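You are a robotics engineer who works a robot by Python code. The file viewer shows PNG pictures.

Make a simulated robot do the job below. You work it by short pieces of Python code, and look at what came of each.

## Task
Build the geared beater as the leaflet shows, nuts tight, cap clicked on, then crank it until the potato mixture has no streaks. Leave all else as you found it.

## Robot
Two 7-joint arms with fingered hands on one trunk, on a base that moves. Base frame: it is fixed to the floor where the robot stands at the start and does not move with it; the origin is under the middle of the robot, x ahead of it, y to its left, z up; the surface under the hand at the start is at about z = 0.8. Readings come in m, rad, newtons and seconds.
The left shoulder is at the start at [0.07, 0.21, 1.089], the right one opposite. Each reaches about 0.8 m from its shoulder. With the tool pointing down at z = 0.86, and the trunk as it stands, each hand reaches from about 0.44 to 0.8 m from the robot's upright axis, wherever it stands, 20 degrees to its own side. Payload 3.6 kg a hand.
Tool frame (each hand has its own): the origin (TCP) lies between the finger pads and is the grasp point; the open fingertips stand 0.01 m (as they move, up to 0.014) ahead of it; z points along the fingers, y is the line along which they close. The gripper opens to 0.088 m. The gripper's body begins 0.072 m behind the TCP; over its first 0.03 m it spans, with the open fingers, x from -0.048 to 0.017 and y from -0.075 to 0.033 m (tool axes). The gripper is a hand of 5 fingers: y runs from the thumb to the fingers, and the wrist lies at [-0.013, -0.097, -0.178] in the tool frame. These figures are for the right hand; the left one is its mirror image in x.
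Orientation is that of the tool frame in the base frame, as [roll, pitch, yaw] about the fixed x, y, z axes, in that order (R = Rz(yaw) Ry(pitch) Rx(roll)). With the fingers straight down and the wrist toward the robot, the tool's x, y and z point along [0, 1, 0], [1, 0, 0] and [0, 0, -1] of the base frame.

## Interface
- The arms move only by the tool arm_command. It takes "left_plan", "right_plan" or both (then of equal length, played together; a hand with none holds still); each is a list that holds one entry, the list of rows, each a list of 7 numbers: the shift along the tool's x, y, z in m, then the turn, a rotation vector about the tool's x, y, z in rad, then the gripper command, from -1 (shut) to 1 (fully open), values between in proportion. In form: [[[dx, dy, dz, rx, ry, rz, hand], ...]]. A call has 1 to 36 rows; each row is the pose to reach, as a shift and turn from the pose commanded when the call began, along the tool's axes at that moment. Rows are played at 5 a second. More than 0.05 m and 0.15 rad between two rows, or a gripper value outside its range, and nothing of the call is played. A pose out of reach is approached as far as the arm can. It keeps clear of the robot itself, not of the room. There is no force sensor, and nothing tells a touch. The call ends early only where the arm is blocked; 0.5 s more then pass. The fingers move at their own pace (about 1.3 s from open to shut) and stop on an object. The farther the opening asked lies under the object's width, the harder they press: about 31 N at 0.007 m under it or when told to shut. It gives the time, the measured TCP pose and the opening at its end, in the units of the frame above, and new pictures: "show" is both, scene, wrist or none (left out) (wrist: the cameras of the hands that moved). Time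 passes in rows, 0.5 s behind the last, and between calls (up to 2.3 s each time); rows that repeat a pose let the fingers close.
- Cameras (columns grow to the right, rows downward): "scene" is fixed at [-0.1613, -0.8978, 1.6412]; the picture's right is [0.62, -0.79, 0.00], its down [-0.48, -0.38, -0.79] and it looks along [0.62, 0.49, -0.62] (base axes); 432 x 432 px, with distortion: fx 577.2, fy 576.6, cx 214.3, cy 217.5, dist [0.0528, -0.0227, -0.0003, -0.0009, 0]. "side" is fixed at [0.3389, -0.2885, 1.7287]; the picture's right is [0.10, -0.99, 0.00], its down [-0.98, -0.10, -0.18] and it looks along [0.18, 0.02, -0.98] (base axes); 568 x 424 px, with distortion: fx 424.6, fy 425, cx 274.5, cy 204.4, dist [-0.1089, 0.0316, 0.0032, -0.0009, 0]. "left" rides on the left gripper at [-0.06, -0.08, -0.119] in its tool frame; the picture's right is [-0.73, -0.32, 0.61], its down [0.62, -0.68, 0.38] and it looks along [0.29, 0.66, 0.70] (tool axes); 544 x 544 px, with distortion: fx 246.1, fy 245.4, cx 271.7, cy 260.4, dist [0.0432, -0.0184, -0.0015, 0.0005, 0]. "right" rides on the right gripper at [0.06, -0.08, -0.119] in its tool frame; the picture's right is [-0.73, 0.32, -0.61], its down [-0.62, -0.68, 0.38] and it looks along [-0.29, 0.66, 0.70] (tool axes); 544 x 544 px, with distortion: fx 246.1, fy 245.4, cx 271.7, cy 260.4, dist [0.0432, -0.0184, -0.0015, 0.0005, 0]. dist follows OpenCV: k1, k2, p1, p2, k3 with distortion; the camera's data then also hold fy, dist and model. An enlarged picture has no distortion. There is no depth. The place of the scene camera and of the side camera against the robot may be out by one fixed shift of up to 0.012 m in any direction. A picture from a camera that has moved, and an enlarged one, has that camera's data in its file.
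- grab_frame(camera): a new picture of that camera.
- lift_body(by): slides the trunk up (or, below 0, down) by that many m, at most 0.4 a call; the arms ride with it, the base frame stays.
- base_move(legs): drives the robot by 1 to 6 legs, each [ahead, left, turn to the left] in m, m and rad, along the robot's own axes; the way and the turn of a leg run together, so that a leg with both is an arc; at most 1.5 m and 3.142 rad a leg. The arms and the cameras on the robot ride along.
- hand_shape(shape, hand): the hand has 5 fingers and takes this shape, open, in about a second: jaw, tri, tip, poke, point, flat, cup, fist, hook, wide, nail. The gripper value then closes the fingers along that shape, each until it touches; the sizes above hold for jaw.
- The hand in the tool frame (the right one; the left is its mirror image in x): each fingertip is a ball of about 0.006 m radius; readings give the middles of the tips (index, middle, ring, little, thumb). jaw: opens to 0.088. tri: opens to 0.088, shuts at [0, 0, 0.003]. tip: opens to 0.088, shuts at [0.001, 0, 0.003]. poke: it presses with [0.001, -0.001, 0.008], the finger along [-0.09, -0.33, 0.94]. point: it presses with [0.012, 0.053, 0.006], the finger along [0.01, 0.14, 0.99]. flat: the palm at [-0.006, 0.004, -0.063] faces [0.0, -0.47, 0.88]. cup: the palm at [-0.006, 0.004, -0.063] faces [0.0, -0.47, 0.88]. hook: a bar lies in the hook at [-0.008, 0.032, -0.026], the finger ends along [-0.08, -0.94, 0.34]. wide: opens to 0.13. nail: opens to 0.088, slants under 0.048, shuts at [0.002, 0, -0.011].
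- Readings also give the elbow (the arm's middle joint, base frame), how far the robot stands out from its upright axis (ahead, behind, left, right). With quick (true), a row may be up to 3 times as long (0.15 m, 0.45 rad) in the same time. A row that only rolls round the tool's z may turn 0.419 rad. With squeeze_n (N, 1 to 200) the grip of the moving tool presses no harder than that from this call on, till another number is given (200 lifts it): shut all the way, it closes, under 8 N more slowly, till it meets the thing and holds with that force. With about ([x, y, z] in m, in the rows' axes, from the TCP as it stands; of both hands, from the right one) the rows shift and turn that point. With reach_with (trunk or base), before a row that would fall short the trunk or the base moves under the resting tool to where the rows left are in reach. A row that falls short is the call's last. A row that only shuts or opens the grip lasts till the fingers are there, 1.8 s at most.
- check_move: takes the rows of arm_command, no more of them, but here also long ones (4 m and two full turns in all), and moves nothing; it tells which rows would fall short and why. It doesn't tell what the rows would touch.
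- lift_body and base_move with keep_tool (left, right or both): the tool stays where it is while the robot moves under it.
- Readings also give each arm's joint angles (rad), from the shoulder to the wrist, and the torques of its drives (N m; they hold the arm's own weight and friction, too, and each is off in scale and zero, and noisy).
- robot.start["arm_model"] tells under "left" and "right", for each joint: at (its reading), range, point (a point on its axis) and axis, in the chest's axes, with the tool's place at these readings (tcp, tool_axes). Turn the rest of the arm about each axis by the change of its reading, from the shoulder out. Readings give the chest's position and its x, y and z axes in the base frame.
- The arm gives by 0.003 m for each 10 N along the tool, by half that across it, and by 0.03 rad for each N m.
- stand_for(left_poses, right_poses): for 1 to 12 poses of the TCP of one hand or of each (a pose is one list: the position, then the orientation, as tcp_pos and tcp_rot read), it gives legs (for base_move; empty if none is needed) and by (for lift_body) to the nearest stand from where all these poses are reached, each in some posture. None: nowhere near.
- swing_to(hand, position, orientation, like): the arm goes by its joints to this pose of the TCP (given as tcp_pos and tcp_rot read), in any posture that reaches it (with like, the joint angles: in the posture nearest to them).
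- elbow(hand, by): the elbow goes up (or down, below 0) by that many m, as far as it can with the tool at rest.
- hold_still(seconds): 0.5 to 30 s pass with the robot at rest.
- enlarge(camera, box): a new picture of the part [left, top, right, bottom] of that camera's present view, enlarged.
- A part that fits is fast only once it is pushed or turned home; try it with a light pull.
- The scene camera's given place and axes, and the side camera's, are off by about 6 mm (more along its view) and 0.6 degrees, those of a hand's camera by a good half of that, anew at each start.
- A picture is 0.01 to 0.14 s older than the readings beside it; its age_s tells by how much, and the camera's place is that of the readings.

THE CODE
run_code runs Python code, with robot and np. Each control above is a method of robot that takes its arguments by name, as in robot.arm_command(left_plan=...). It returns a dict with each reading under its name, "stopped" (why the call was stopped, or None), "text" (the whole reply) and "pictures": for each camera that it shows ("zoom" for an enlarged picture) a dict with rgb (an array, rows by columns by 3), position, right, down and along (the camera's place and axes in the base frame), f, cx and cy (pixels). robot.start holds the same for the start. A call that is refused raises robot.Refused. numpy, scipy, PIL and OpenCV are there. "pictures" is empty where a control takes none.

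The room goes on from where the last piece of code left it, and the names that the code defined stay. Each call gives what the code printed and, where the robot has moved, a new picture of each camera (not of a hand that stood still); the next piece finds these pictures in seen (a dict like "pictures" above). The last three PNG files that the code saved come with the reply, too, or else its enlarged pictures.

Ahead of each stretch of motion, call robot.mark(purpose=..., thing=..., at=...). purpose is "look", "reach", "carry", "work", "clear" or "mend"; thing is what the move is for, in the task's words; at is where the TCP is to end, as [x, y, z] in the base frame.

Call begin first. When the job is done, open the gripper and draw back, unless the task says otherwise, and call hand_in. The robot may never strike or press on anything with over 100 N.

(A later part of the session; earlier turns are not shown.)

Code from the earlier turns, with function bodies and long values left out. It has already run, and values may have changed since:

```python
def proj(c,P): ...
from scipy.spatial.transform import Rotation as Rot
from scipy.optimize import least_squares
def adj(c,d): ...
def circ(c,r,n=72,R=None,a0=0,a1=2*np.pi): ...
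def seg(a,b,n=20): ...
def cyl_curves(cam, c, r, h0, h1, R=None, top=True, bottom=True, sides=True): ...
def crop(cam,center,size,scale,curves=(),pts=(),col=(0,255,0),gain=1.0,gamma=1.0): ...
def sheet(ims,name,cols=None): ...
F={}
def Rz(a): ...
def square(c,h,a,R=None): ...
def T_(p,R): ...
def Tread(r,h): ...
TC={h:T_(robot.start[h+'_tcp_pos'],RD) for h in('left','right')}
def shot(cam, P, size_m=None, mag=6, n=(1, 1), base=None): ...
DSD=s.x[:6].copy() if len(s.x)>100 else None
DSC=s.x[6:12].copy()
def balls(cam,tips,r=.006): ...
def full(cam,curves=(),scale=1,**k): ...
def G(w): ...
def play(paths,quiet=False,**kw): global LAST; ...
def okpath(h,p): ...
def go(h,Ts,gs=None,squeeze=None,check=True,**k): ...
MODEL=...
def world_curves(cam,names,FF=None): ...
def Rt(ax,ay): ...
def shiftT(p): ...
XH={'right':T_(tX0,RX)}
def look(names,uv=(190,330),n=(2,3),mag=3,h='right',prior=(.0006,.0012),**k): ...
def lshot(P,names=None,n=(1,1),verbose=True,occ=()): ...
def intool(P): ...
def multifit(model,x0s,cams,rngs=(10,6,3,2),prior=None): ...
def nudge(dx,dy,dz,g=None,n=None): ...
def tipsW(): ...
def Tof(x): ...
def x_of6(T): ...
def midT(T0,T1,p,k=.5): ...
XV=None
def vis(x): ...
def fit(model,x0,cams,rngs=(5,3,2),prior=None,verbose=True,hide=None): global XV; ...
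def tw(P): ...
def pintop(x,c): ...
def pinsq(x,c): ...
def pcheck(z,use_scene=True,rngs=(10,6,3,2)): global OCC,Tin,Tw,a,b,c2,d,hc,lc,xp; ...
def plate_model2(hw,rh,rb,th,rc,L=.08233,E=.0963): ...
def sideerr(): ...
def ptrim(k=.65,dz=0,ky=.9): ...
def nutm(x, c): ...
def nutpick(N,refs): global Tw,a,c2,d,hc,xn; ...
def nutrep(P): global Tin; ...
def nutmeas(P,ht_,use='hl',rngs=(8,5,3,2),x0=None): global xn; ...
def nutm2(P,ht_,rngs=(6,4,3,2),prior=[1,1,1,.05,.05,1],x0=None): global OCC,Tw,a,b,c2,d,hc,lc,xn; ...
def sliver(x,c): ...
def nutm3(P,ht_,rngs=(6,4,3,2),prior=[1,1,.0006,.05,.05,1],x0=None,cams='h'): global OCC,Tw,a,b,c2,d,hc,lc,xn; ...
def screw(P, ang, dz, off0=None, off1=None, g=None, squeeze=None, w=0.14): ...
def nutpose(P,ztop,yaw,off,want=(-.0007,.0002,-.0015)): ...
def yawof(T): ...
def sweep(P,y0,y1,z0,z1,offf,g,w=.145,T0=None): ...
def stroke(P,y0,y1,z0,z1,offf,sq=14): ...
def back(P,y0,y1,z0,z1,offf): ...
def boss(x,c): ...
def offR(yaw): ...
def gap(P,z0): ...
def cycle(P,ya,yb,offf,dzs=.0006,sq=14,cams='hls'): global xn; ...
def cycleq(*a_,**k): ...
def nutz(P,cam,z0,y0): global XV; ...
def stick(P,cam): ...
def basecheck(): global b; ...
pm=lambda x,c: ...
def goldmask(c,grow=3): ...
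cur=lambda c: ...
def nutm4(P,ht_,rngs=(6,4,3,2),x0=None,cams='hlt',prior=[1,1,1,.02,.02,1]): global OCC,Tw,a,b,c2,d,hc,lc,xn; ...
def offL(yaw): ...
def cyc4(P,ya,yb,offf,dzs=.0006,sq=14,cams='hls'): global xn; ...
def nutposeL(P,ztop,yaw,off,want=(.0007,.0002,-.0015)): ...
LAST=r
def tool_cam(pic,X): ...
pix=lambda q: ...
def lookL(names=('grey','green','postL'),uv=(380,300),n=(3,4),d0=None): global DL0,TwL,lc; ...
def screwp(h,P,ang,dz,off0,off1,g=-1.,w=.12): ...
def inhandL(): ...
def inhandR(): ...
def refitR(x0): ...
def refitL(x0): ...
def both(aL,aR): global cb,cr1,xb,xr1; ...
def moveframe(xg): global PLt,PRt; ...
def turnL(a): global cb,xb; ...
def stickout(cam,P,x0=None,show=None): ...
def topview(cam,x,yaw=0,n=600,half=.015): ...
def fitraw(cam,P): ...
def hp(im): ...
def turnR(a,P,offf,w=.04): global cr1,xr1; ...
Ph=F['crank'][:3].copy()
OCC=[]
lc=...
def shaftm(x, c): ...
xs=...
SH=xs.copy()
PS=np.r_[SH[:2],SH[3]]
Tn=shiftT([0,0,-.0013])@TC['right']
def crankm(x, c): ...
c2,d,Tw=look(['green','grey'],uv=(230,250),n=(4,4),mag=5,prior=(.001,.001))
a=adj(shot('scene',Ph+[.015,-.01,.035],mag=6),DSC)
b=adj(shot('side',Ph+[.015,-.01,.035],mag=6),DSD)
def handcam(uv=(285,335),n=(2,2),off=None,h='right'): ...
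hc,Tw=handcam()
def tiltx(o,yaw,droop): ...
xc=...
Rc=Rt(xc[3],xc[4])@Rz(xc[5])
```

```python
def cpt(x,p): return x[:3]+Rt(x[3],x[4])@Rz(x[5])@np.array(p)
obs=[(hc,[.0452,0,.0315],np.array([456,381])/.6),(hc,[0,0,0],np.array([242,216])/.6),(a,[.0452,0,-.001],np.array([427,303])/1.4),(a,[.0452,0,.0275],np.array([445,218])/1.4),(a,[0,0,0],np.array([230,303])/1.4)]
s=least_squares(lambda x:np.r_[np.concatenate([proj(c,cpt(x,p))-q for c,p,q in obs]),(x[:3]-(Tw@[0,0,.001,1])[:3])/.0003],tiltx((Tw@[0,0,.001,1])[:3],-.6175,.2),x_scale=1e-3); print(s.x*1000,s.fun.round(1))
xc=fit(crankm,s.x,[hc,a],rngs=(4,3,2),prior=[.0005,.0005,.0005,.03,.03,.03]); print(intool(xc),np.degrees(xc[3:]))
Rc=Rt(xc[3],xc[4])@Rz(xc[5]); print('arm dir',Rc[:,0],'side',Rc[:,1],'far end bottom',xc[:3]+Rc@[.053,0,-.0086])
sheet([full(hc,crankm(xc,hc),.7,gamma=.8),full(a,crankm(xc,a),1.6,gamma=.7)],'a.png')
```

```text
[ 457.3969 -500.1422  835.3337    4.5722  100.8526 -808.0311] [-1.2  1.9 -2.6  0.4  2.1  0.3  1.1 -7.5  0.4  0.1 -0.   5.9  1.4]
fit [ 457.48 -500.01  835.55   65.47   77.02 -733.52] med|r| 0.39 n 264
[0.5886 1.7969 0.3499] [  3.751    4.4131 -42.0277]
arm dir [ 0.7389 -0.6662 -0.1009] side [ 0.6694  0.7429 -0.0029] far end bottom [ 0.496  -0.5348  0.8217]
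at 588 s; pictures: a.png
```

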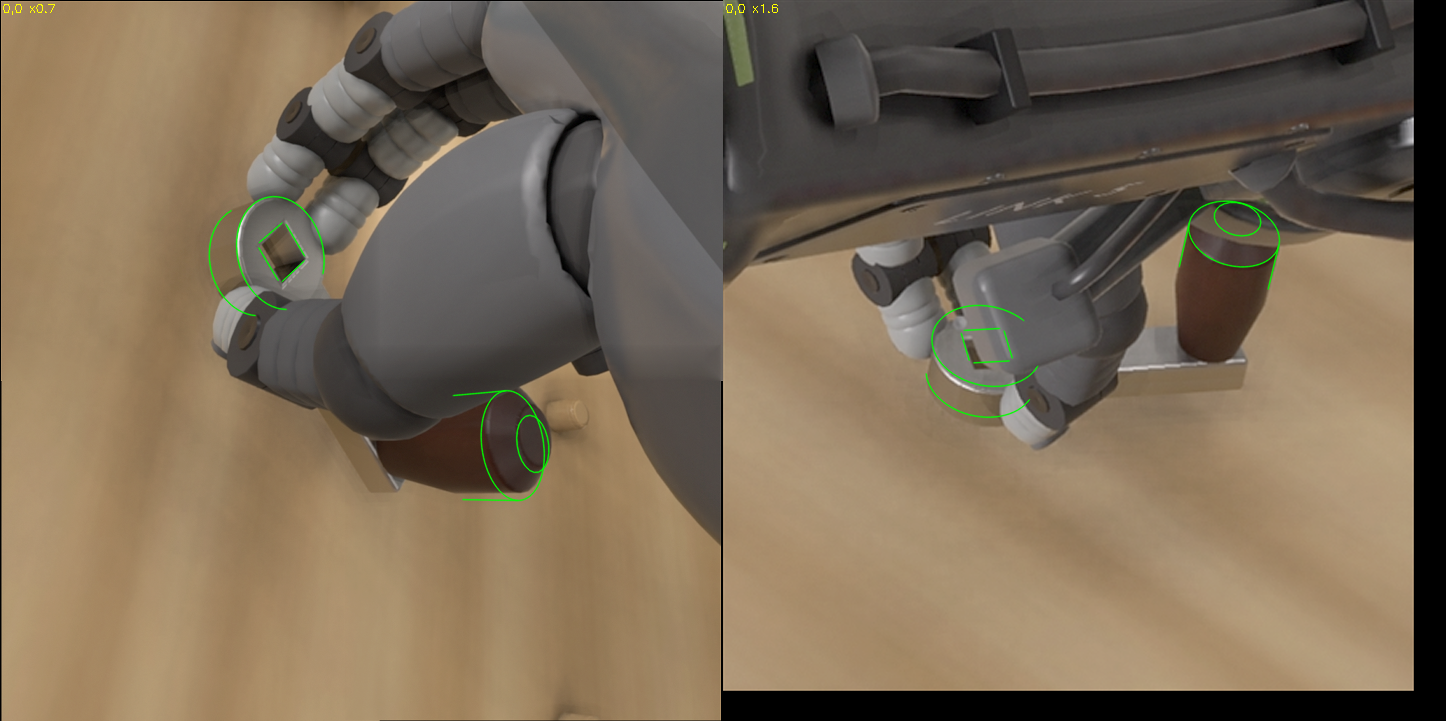

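```python
Tin=np.linalg.inv(Tw)@Tof(xc)
AYC=SH[2]-np.pi/2
offS=np.array([.0015,.0052,-.002])
def crankcmd(ztop,off=None,dxy=(0,0)):
    Td=T_(np.r_[SH[:2]+np.array(dxy),ztop],Rz(AYC)); return shiftT(-(offS if off is None else off))@Td@np.linalg.inv(Tin)
Tg=crankcmd(.951); T0=TC['right'].copy(); print(Tg,yawof(Tg))
go('right',[midT(T0,Tg,[.455,-.495,.94],.1),midT(T0,Tg,[.448,-.42,.98],.5),midT(T0,Tg,[.44,-.31,.975],.95),Tg],blend=.04,w=.11)
def crankmeas(cams='hl',x0=None,rngs=(8,5,3,2),prior=[.002,.002,.002,.1,.1,.1],multi=False):
    global c2,d,Tw,hc,lc,a,b,xc,Tin,OCC
    Twp=shiftT(offS)@TC['right']; xp=x_of6(Twp@Tin)
    OCC=[(xp[0],xp[1],.012,xp[2]-.009,xp[2])]
    c2,d,Tw=look(['grey','green','nutL'],uv=(215,290),n=(4,4),mag=5,prior=(.0006,.0008)); hc=dict(c2,hand=True); OCC=[]
    lc=lshot((290,110),['grey','green','nutL'],n=(2,3),verbose=False)
    a=adj(shot('scene',xp[:3]+[0,-.02,0],mag=6),DSC); b=adj(shot('side',xp[:3]+[0,-.02,0],mag=6),DSD)
    cs=[dict(h=hc,l=lc,s=a,t=b)[k] for k in cams]; x0=x_of6(Tw@Tin) if x0 is None else x0
    if multi:
        T_0=Tof(x0); xc=multifit(crankm,[x_of6(T_0@T_(np.zeros(3),Rot.from_rotvec([0,dr,dy]).as_matrix())) for dr in(-.04,0,.05,.1) for dy in(-.05,0,.05)],cs,rngs=rngs,prior=prior)
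    else: xc=fit(crankm,x0,cs,rngs=rngs,prior=prior)
    Tin=np.linalg.inv(Tw)@Tof(xc); Rc=Tof(xc)[:3,:3]; bot=xc[:3]-.0086*Rc[:,2]
    print('bottom-axis',((bot-np.r_[SH[:2],SH[3]])*1000).round(2),'tilt',np.round(xc[3:5]*1000,1),'yaw err',np.degrees(xc[5]-AYC).round(2),'in tool',intool(xc),'w',LAST['right_width'])
    cur=lambda c:crankm(xc,c)+shaftm(SH,c); Q=xc[:3]+[0,-.015,0]
    sheet([crop(hc,xc[:3]+[0,-.015,.005],900,.7,cur(hc),gamma=.8),crop(lc,Q,420,1.5,cur(lc),gamma=.7),crop(a,Q,315,2,cur(a),gamma=.7),crop(b,Q,315,2,cur(b),gamma=.7)],'a.png',2)
crankmeas(multi=True)
```

```text
[[-0.2925  0.9562 -0.0036  0.4372]
 [ 0.9516  0.2907 -0.0994 -0.3014]
 [-0.094  -0.0325 -0.995   0.9535]
 [ 0.      0.      0.      1.    ]] 16.911634375923047
right t 590.5 cmd [ 437.2258 -301.4372  953.4619] read-cmd mm [-3.8  3.5  1.5] mrad [ 9. -1.  3.] w 0.0191
loc [ 1.35 -0.65 -0.96  0.4  -0.2  -0.29] med 0.64 n 476
toolW [ 436.5643 -296.133   949.5447] -cmd [-0.66  5.3  -3.92] mrad [ 9.1 -0.7  3. ]
best 0.37 [  437.13  -295.2    949.97    47.07    27.71 -1696.55]
bottom-axis [-3.38  0.39 13.34] tilt [47.1 27.7] yaw err -2.78 in tool [ 0.6808  0.8035 -0.5057] w 0.0191
at 590 s; pictures: scene, right, side, a.png
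```

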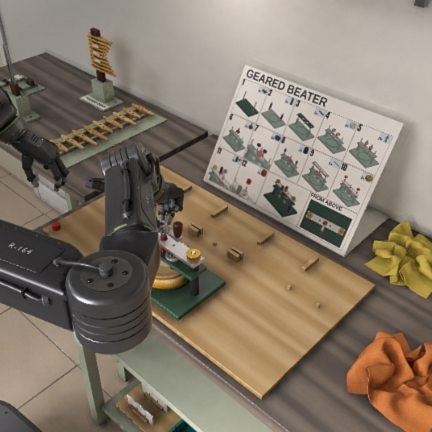

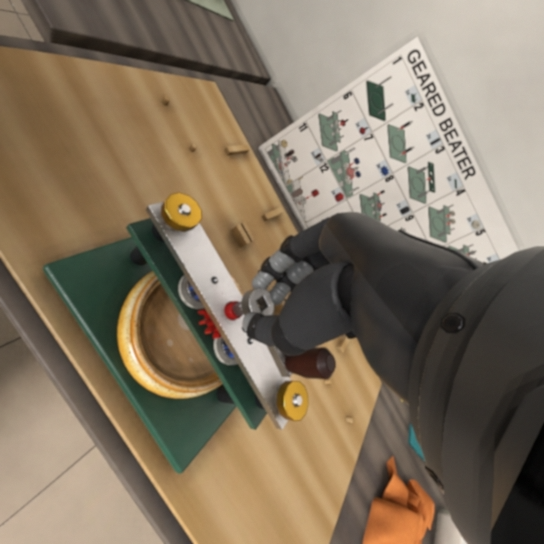

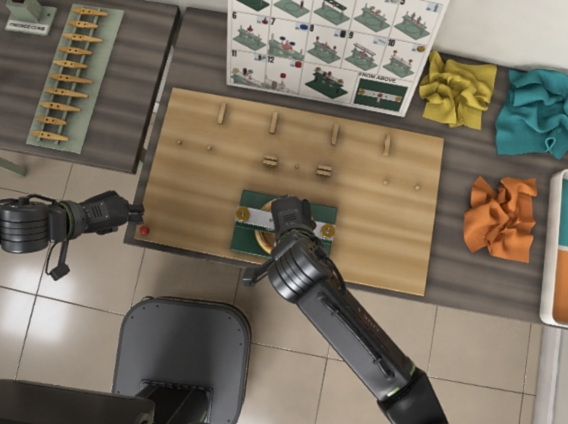

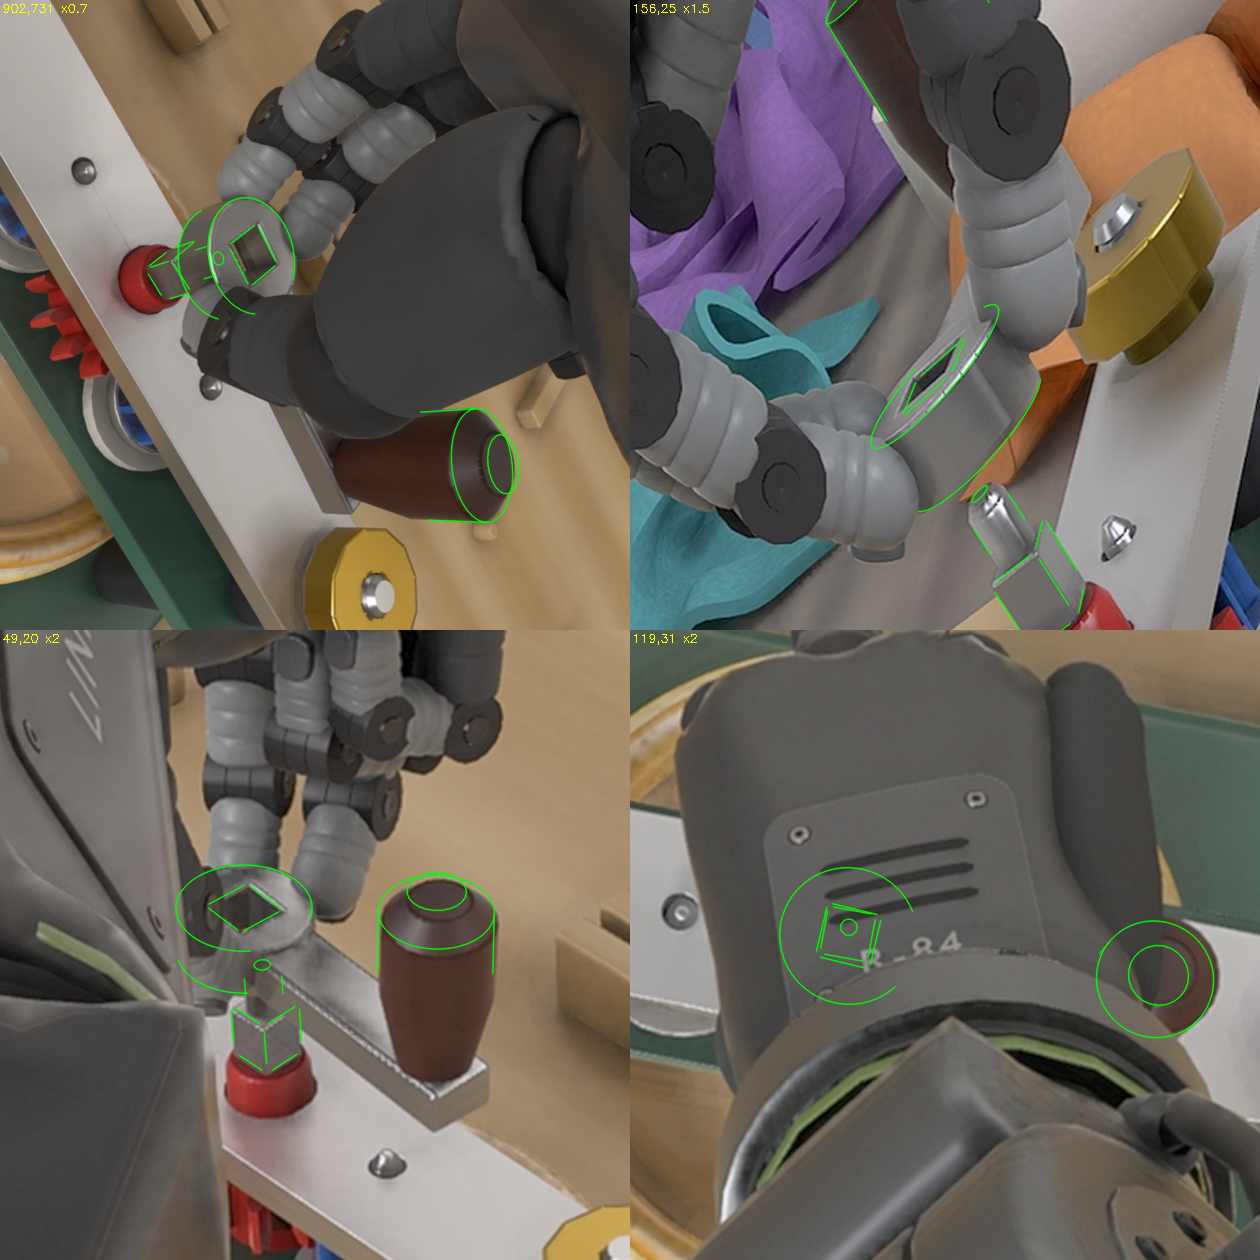

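```python
def armm(x,g,c):
    R=Rt(x[3],x[4])@Rz(x[5]); o=x[:3]; P=lambda a_,b_,c_:o+R@np.array([a_,b_,c_]); w,zt,zb,Le=g
    xv=vis(np.r_[x,g]); dv=(Rt(xv[3],xv[4])@Rz(xv[5])).T@(c['position']-xv[:3]); s_=np.sign(dv[1])
    if c.get('hand'): return [seg(P(.036,s_*w,zt),P(.049,s_*w,zt),12),seg(P(.036,s_*w,zb),P(.049,s_*w,zb),12),seg(P(Le,s_*w,zt-.001),P(Le,s_*w,zb+.001),6)]
    if c['position'][1]<-.7: return [seg(P(.013,s_*w,zt),P(.049,s_*w,zt),20),seg(P(.016,s_*w,zb),P(.049,s_*w,zb),20),seg(P(.013,-s_*w,zt),P(.028,-s_*w,zt),12),seg(P(Le,-w*.8,zb),P(Le,w*.8,zb),8)]
    return []
def crankg(x,c):
    R=Rt(x[3],x[4])@Rz(x[5]); k=x[:3]+R@[x[10],0,0]
    return crankm(x[:6],c)[:-4]+armm(x[:6],x[6:10],c) if False else None
def hubonly(x,c):
    R=Rt(x[3],x[4])@Rz(x[5]); o=x[:3]; xv=vis(x); Rv=Rt(xv[3],xv[4])@Rz(xv[5]); dv=Rv.T@(c['position']-xv[:3]); av=np.arctan2(dv[1],dv[0])
    out=[circ(o,.0107,48,R,.6,2*np.pi-.6)]+square(o,.0043,0,R)
    an=av+np.linspace(-1.35,1.35,30); an=an[np.cos(an)<.8]
    for g_ in np.split(an,np.where(np.diff(an)>.15)[0]+1):
        if len(g_)>3: out.append(o+np.stack([.0107*np.cos(g_),.0107*np.sin(g_),0*g_-.0086],1)@R.T)
    return out
def knobm(x,g,c):
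    R=Rt(x[3],x[4])@Rz(x[5]); k=x[:3]+R@[g[0],0,0]
    return [circ(k+R[:,2]*g[1],g[2],24,R)]+cyl_curves(c,k,g[3],g[4]-.011,g[4],R=R,bottom=False)
def crankfull(y,c):
    global XV
    xv=XV; XV=None if xv is None else xv[:10]
    try: return hubonly(y[:6],c)+armm(y[:6],y[6:10],c)+knobm(y[:6],y[10:],c)
    finally: XV=xv
yg=fit(crankfull,np.r_[xc,.005,-.001,-.0075,.052,.0452,.0315,.0043,.0086,.0275],[hc,lc,a],rngs=(6,4,3,2),prior=[.002]*3+[.1]*3+[.002,.002,.002,.002,.0003,.0003,.0005,.0005,.0005])
CG=yg[6:].copy(); xc=yg[:6].copy()
def crankm(x,c):
    global XV
    xv=XV; XV=None if xv is None else np.r_[xv[:6],CG]
    try: return crankfull(np.r_[x[:6],CG],c)
    finally: XV=xv
Tin=np.linalg.inv(Tw)@Tof(xc); print(((xc[:3]-.0086*Tof(xc)[:3,2]-PS)*1000),np.degrees(xc[5]-AYC))
cur=lambda c:crankm(xc,c); Q=xc[:3]+[0,-.015,0]
sheet([crop(hc,xc[:3]+[0,-.015,.005],900,.7,cur(hc),gamma=.8),crop(lc,Q,420,1.5,cur(lc),gamma=.7),crop(a,Q,315,2,cur(a),gamma=.7)],'a.png')
```

```text
fit [  437.19  -295.28   949.81    64.      26.95 -1693.02     5.46    -1.01    -8.75    51.77    45.06    31.19     4.72     8.74    27.32] med|r| 0.4 n 580
[-3.3097  0.4574 13.1958] -2.5743886133181553
at 590 s; pictures: a.png
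```

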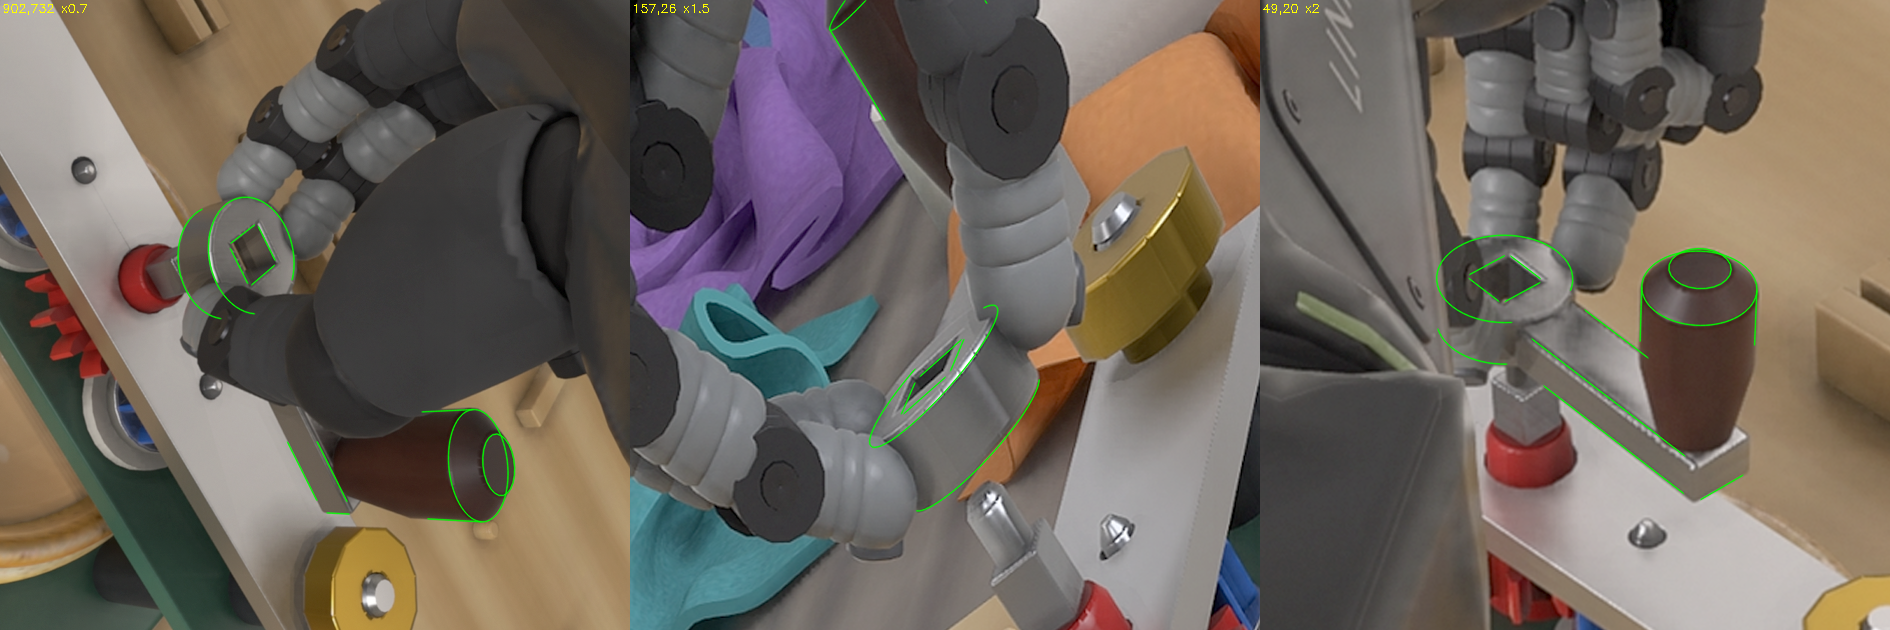

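```python
def crankfix(dz,k=.55,over=0.,n=4,kr=1.):
    Tc=Tof(xc); bot=xc[:3]-.0086*Tc[:3,2]
    Rd=Rt(-over,0)@Rz(AYC); rv=Rot.from_matrix(Rd@Tc[:3,:3].T).as_rotvec()*kr
    e=np.r_[(SH[:2]-bot[:2])*k,dz]; T0=TC['right'].copy(); piv=bot-(Tw[:3,3]-T0[:3,3]); out=[]
    for u_ in np.arange(1,n+1)/n:
        ul=min(1,u_*1.6); uz=u_*u_*(3-2*u_); R=Rot.from_rotvec(rv*ul).as_matrix()
        out.append((T_(piv+R@(T0[:3,3]-piv)+e*[ul,ul,uz],R@T0[:3,:3]),-1.))
    print('fix',e*1000,rv*1000); assert okpath('right',out); return play({'right':out})
crankfix(-.0035,k=.55,over=.02)
offS=np.array([.001,.0053,-.003])
crankmeas('hls',multi=True)
```

```text
fix [ 1.8203 -0.2516 -3.5   ] [-83.3788 -27.9411  45.2007]
right t 591.6 cmd [ 438.8608 -301.0142  950.037 ] read-cmd mm [-0.4  2.8  1.8] mrad [ 3. -1.  5.] w 0.0177
loc [ 0.79 -0.26  0.01  0.74 -0.23 -1.24] med 0.66 n 456
toolW [ 441.0573 -296.1008  947.2958] -cmd [ 2.2   4.91 -2.74] mrad [ 3.3 -1.3  3.9]
best 0.4 [  442.6   -296.23   946.23   -52.9     -7.3  -1620.53]
bottom-axis [ 2.4  -1.49  9.61] tilt [-52.9  -7.3] yaw err 1.58 in tool [-0.4431  1.4463  1.1195] w 0.0177
at 592 s; pictures: scene, right, side, a.png
```

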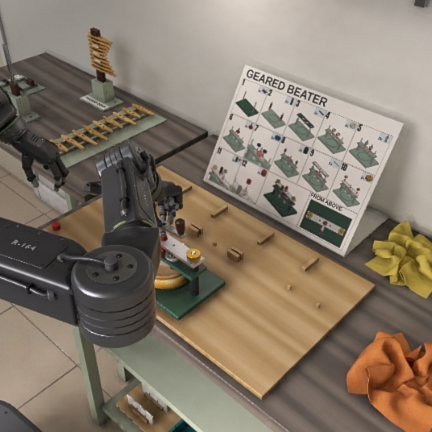

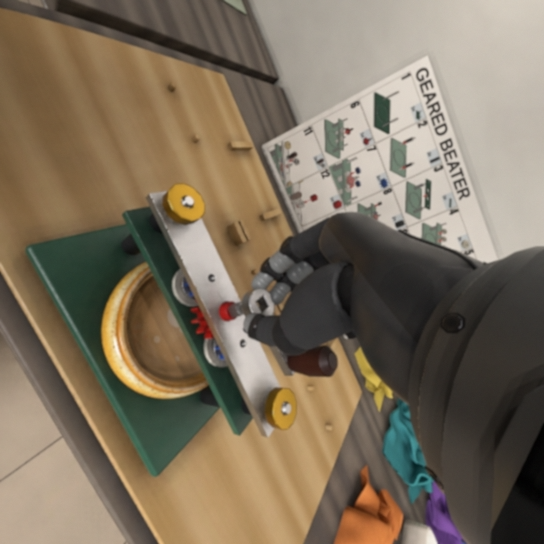

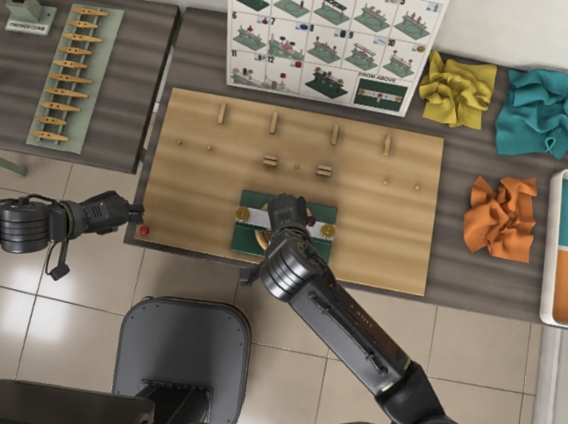

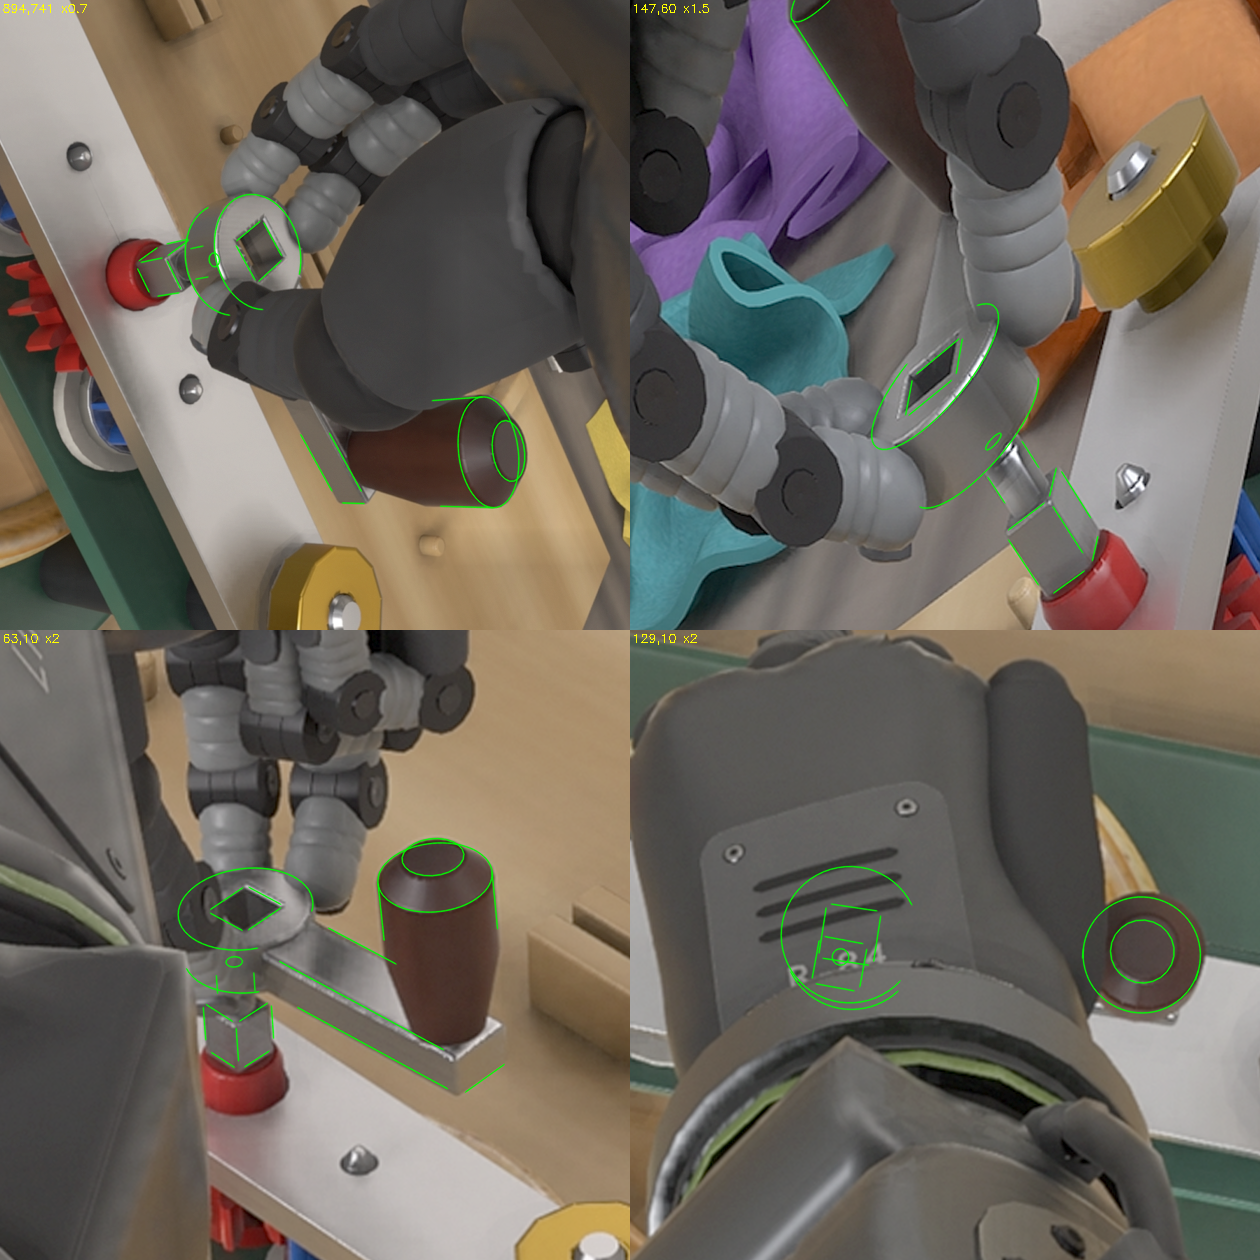

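```python
crankfix(-.0012,k=.4,over=.005,kr=.85,n=3)
crankmeas('hls',multi=True)
```

```text
fix [-0.9584  0.5965 -1.2   ] [ 40.8008   5.5256 -23.4302]
right t 592.4 cmd [ 437.9652 -300.7751  948.8621] read-cmd mm [-0.1  1.6  1.9] mrad [ 1. -1.  2.] w 0.0177
loc [ 0.12  0.1  -0.11  0.06  0.15 -0.45] med 0.63 n 444
toolW [ 439.7765 -296.7418  946.1735] -cmd [ 1.81  4.03 -2.69] mrad [ 1.2 -1.3  1.3]
best 0.41 [  440.8   -296.69   945.69   -10.67     9.4  -1640.41]
bottom-axis [ 0.45 -1.6   9.05] tilt [-10.7   9.4] yaw err 0.44 in tool [-0.2045  0.995   0.4961] w 0.0177
at 592 s; pictures: scene, side, a.png
```

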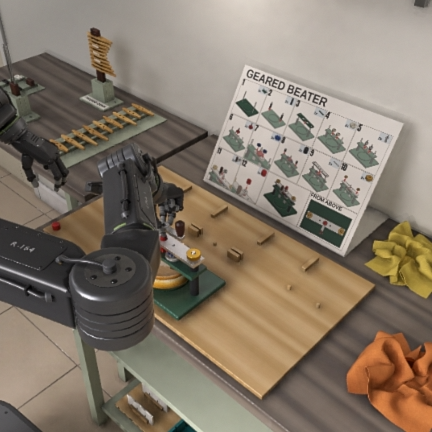

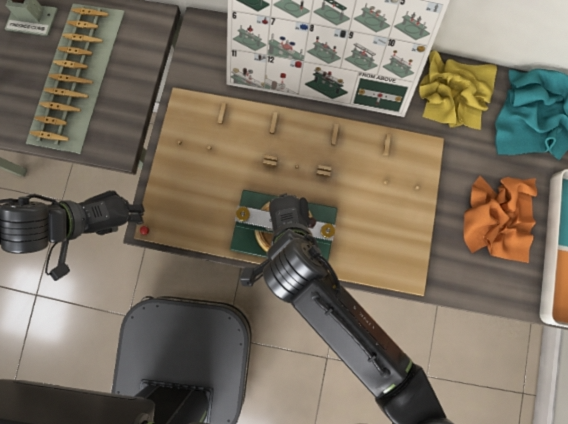

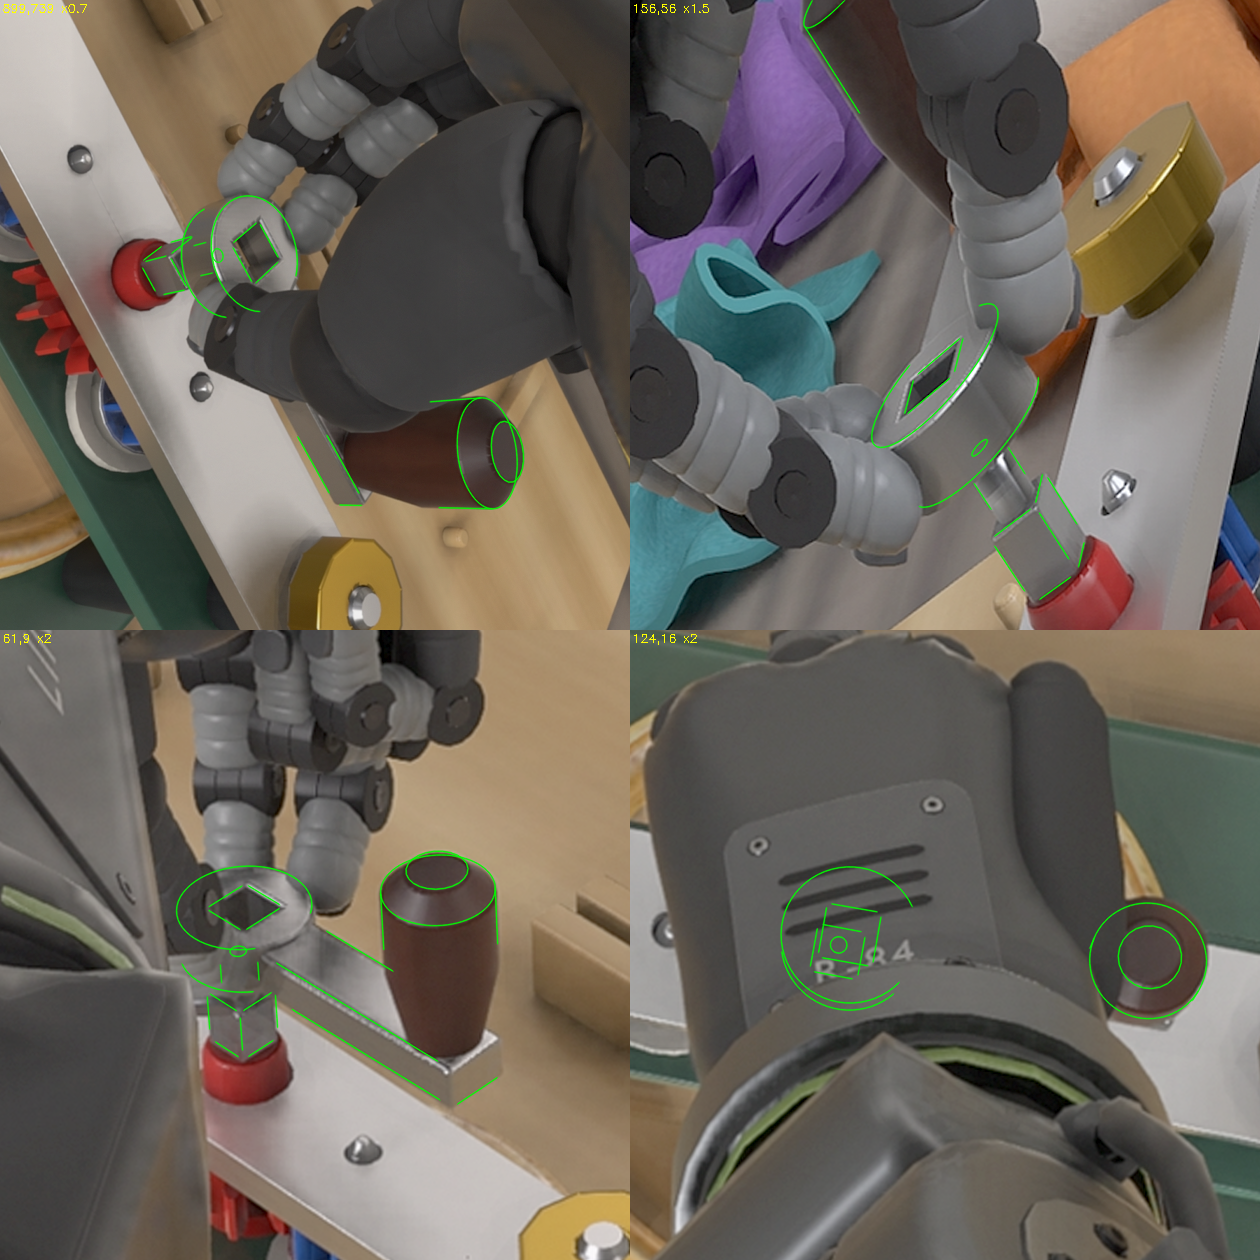

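```python
nudge(-.0001,.0011,-.0072,n=4)
crankmeas('hls')
```

```text
right t 593.6 cmd [ 437.8652 -299.6751  941.6621] read-cmd mm [0.  1.3 2.2] mrad [ 1. -1.  2.] w 0.0177
loc [ 0.17  0.73 -0.53  0.35  0.29 -0.2 ] med 0.62 n 437
toolW [ 439.82   -295.2534  938.8201] -cmd [ 1.95  4.42 -2.84] mrad [ 1.5 -1.1  1.6]
fit [  441.02  -295.39   938.01   -17.47    11.39 -1645.49] med|r| 0.58 n 605
bottom-axis [ 0.65 -0.35  1.37] tilt [-17.5  11.4] yaw err 0.15 in tool [-0.3882  1.1142  0.8495] w 0.0177
at 594 s; pictures: scene, right, side, a.png
```

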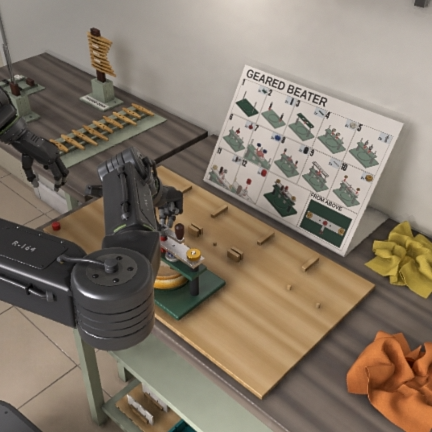

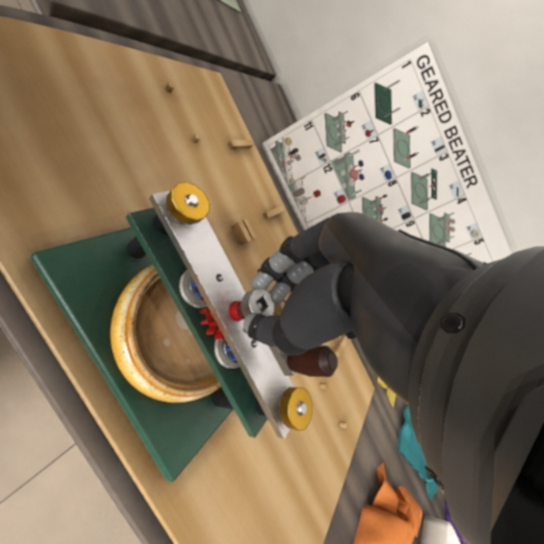

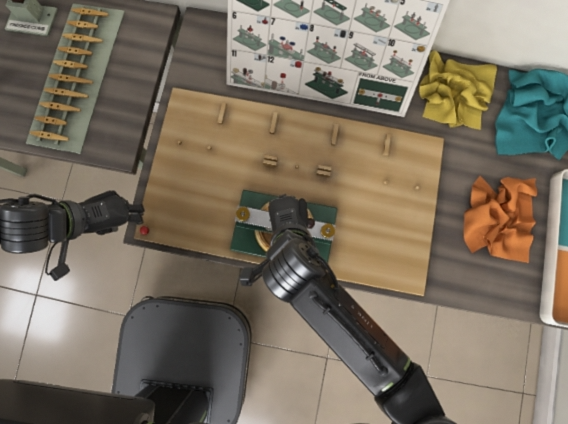

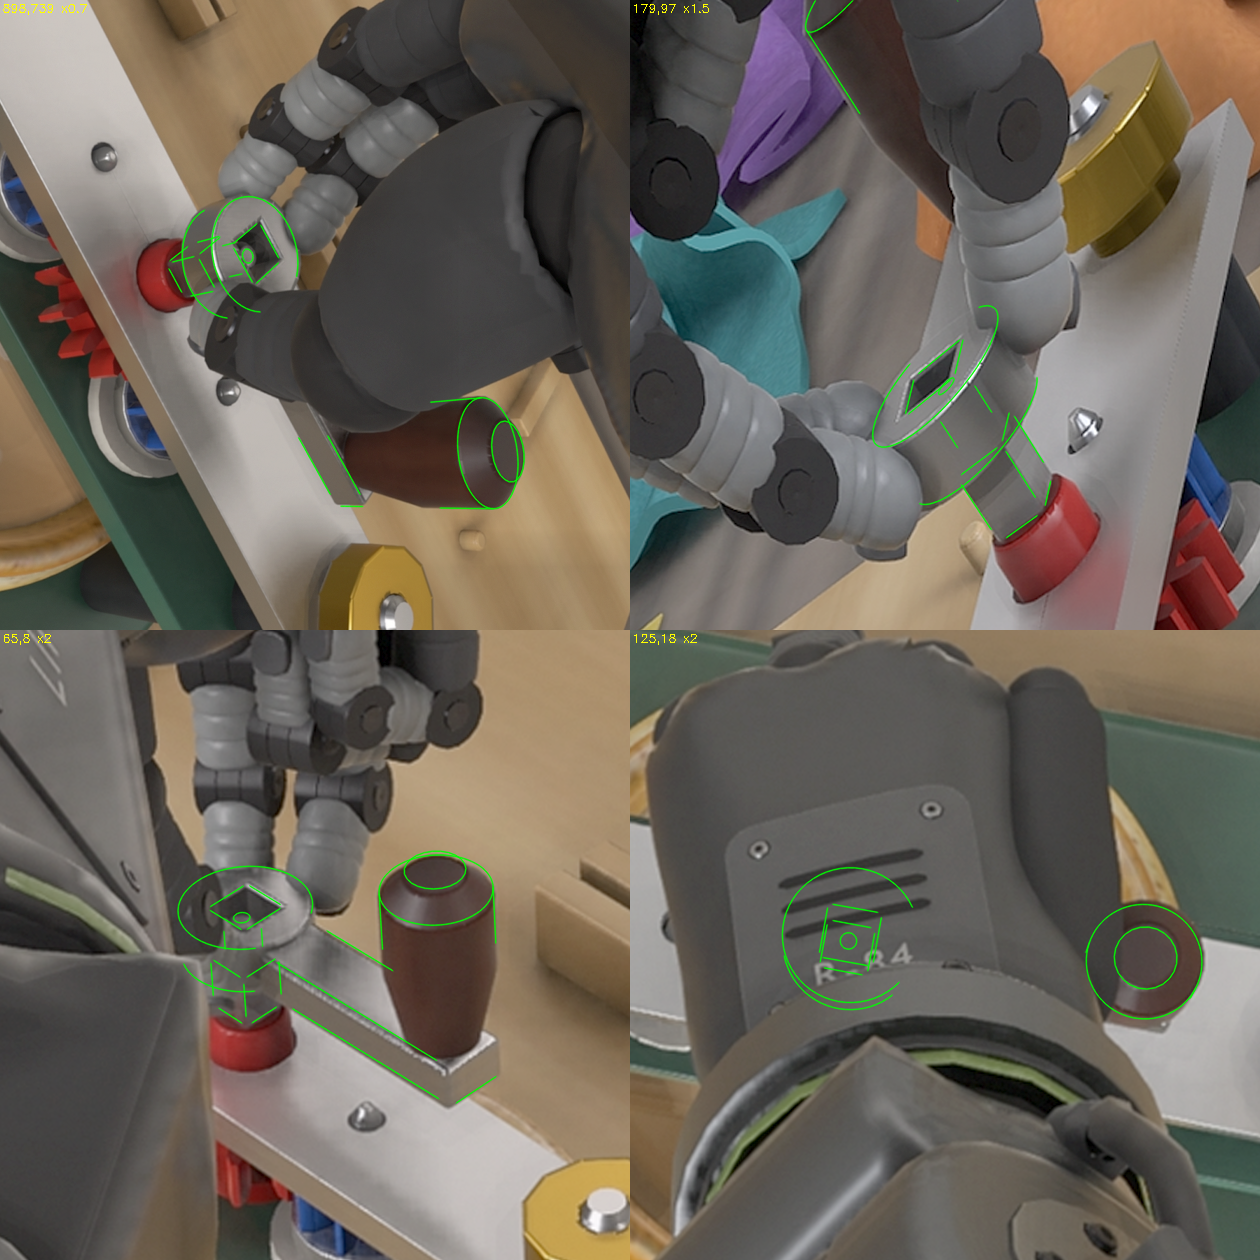

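```python
nudge(-.0005,.0003,-.0042,n=4)
crankmeas('hls')
```

```text
right t 595.0 cmd [ 437.3652 -299.3751  937.4621] read-cmd mm [-0.6  2.   0.8] mrad [-1. -2.  1.] w 0.0181
loc [-0.3  -0.11 -0.11  0.11  0.15 -0.11] med 0.64 n 427
toolW [ 438.2729 -295.1048  933.666 ] -cmd [ 0.91  4.27 -3.8 ] mrad [-0.6 -1.9  0.7]
fit [  439.61  -295.04   933.04   -24.41    25.9  -1662.69] med|r| 0.6 n 614
bottom-axis [-0.88 -0.06 -3.6 ] tilt [-24.4  25.9] yaw err -0.84 in tool [-0.2671  1.3063  0.6459] w 0.0181
at 595 s; pictures: scene, right, side, a.png
```

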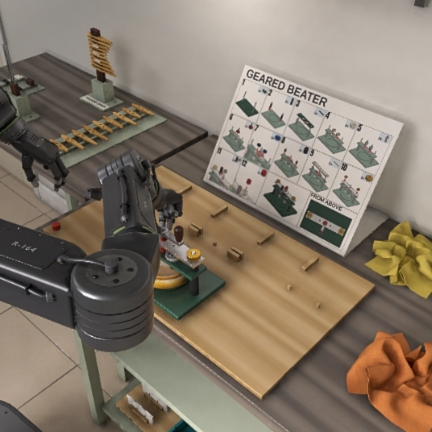

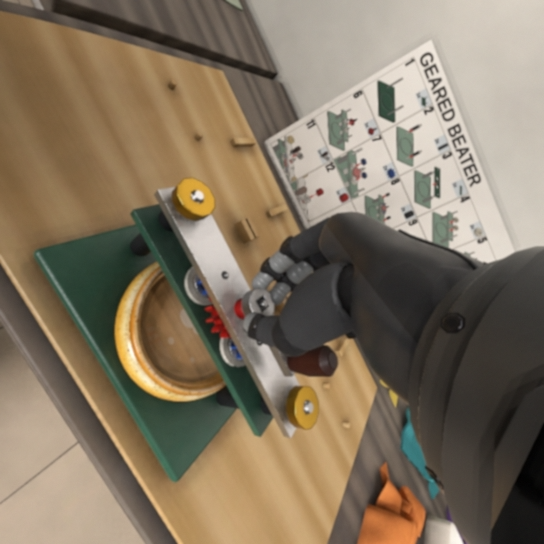

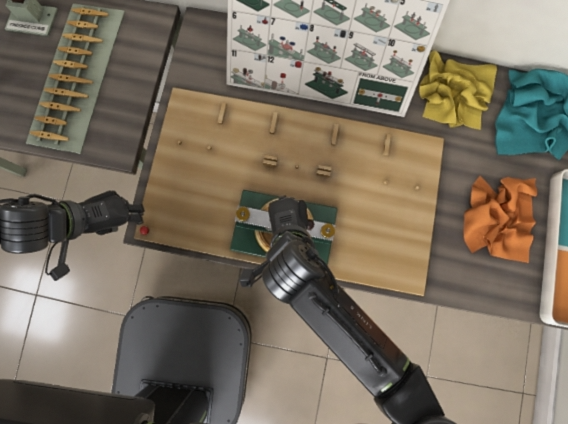

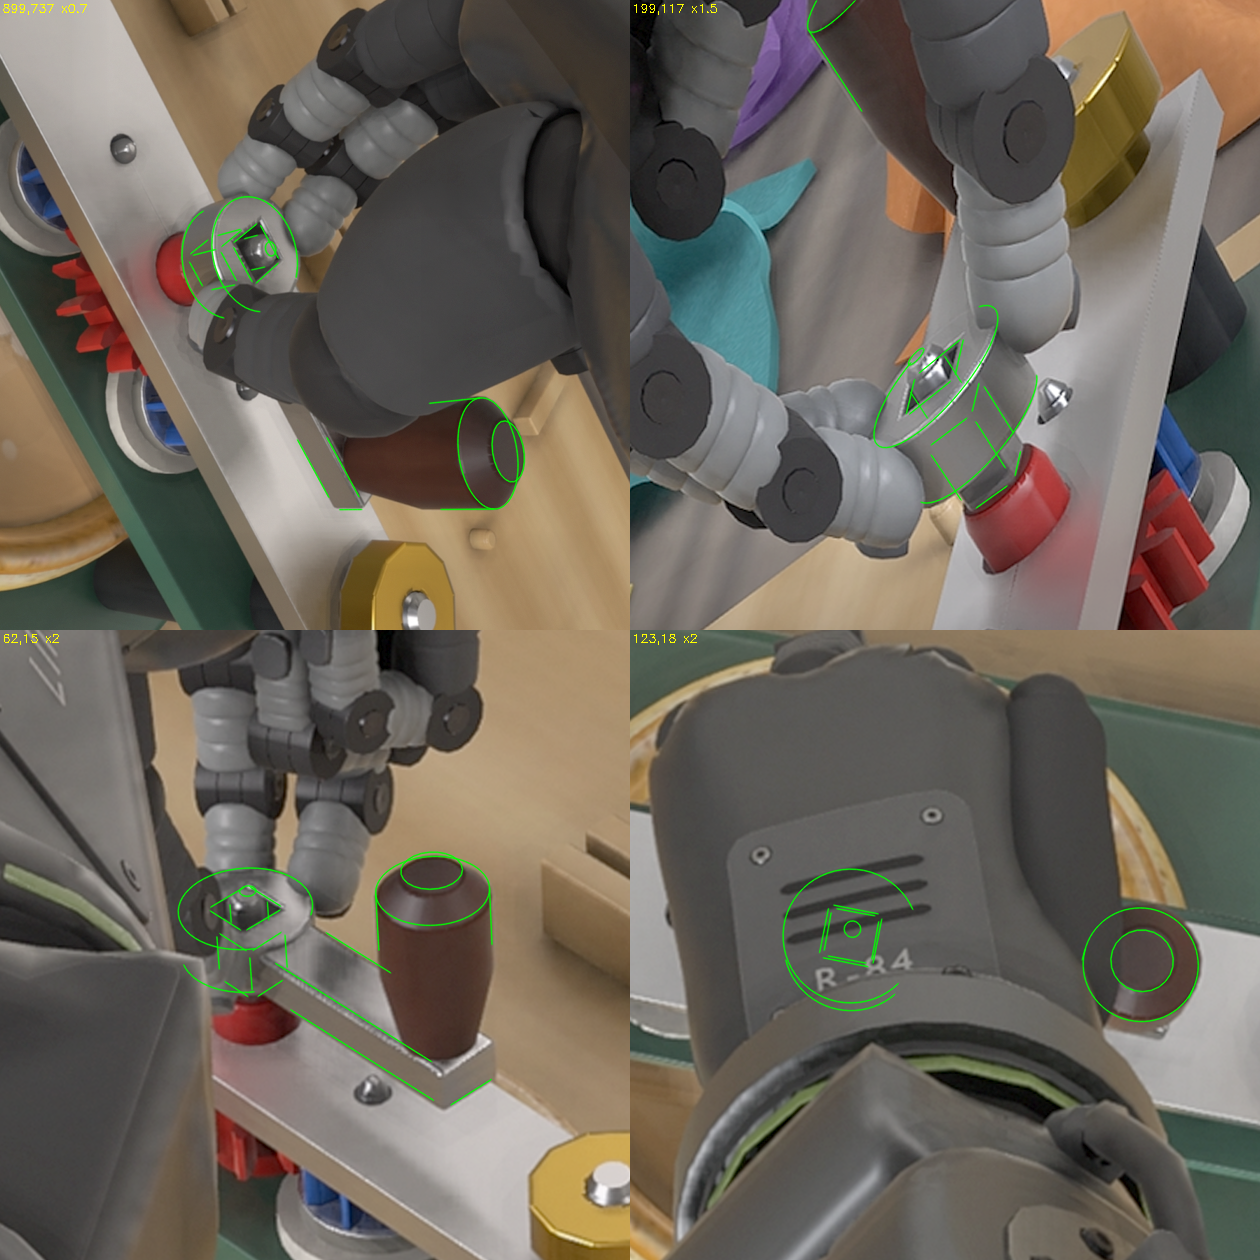

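```python
nudge(.0004,0,-.0076,n=4)
crankmeas('hls'); print(LAST['right_joint torques'])
```

```text
right t 596.1 cmd [ 437.7652 -299.3751  929.8621] read-cmd mm [0.2 2.8 1.3] mrad [ 1. -1.  2.] w 0.0183
loc [-0.47 -0.63  1.04  0.52  0.04 -0.66] med 0.64 n 367
toolW [ 439.2974 -294.8326  927.7093] -cmd [ 1.53  4.54 -2.15] mrad [ 1.7 -1.4  1.1]
fit [  440.34  -294.55   927.37   -13.44    27.22 -1658.34] med|r| 0.51 n 598
bottom-axis [-0.16  0.52 -9.26] tilt [-13.4  27.2] yaw err -0.59 in tool [-0.0131  1.0863  0.317 ] w 0.0183
[5.78, -1.47, 5.48, 0.13, -0.36, 0.43, 0.09]
at 596 s; pictures: scene, right, side, a.png
```

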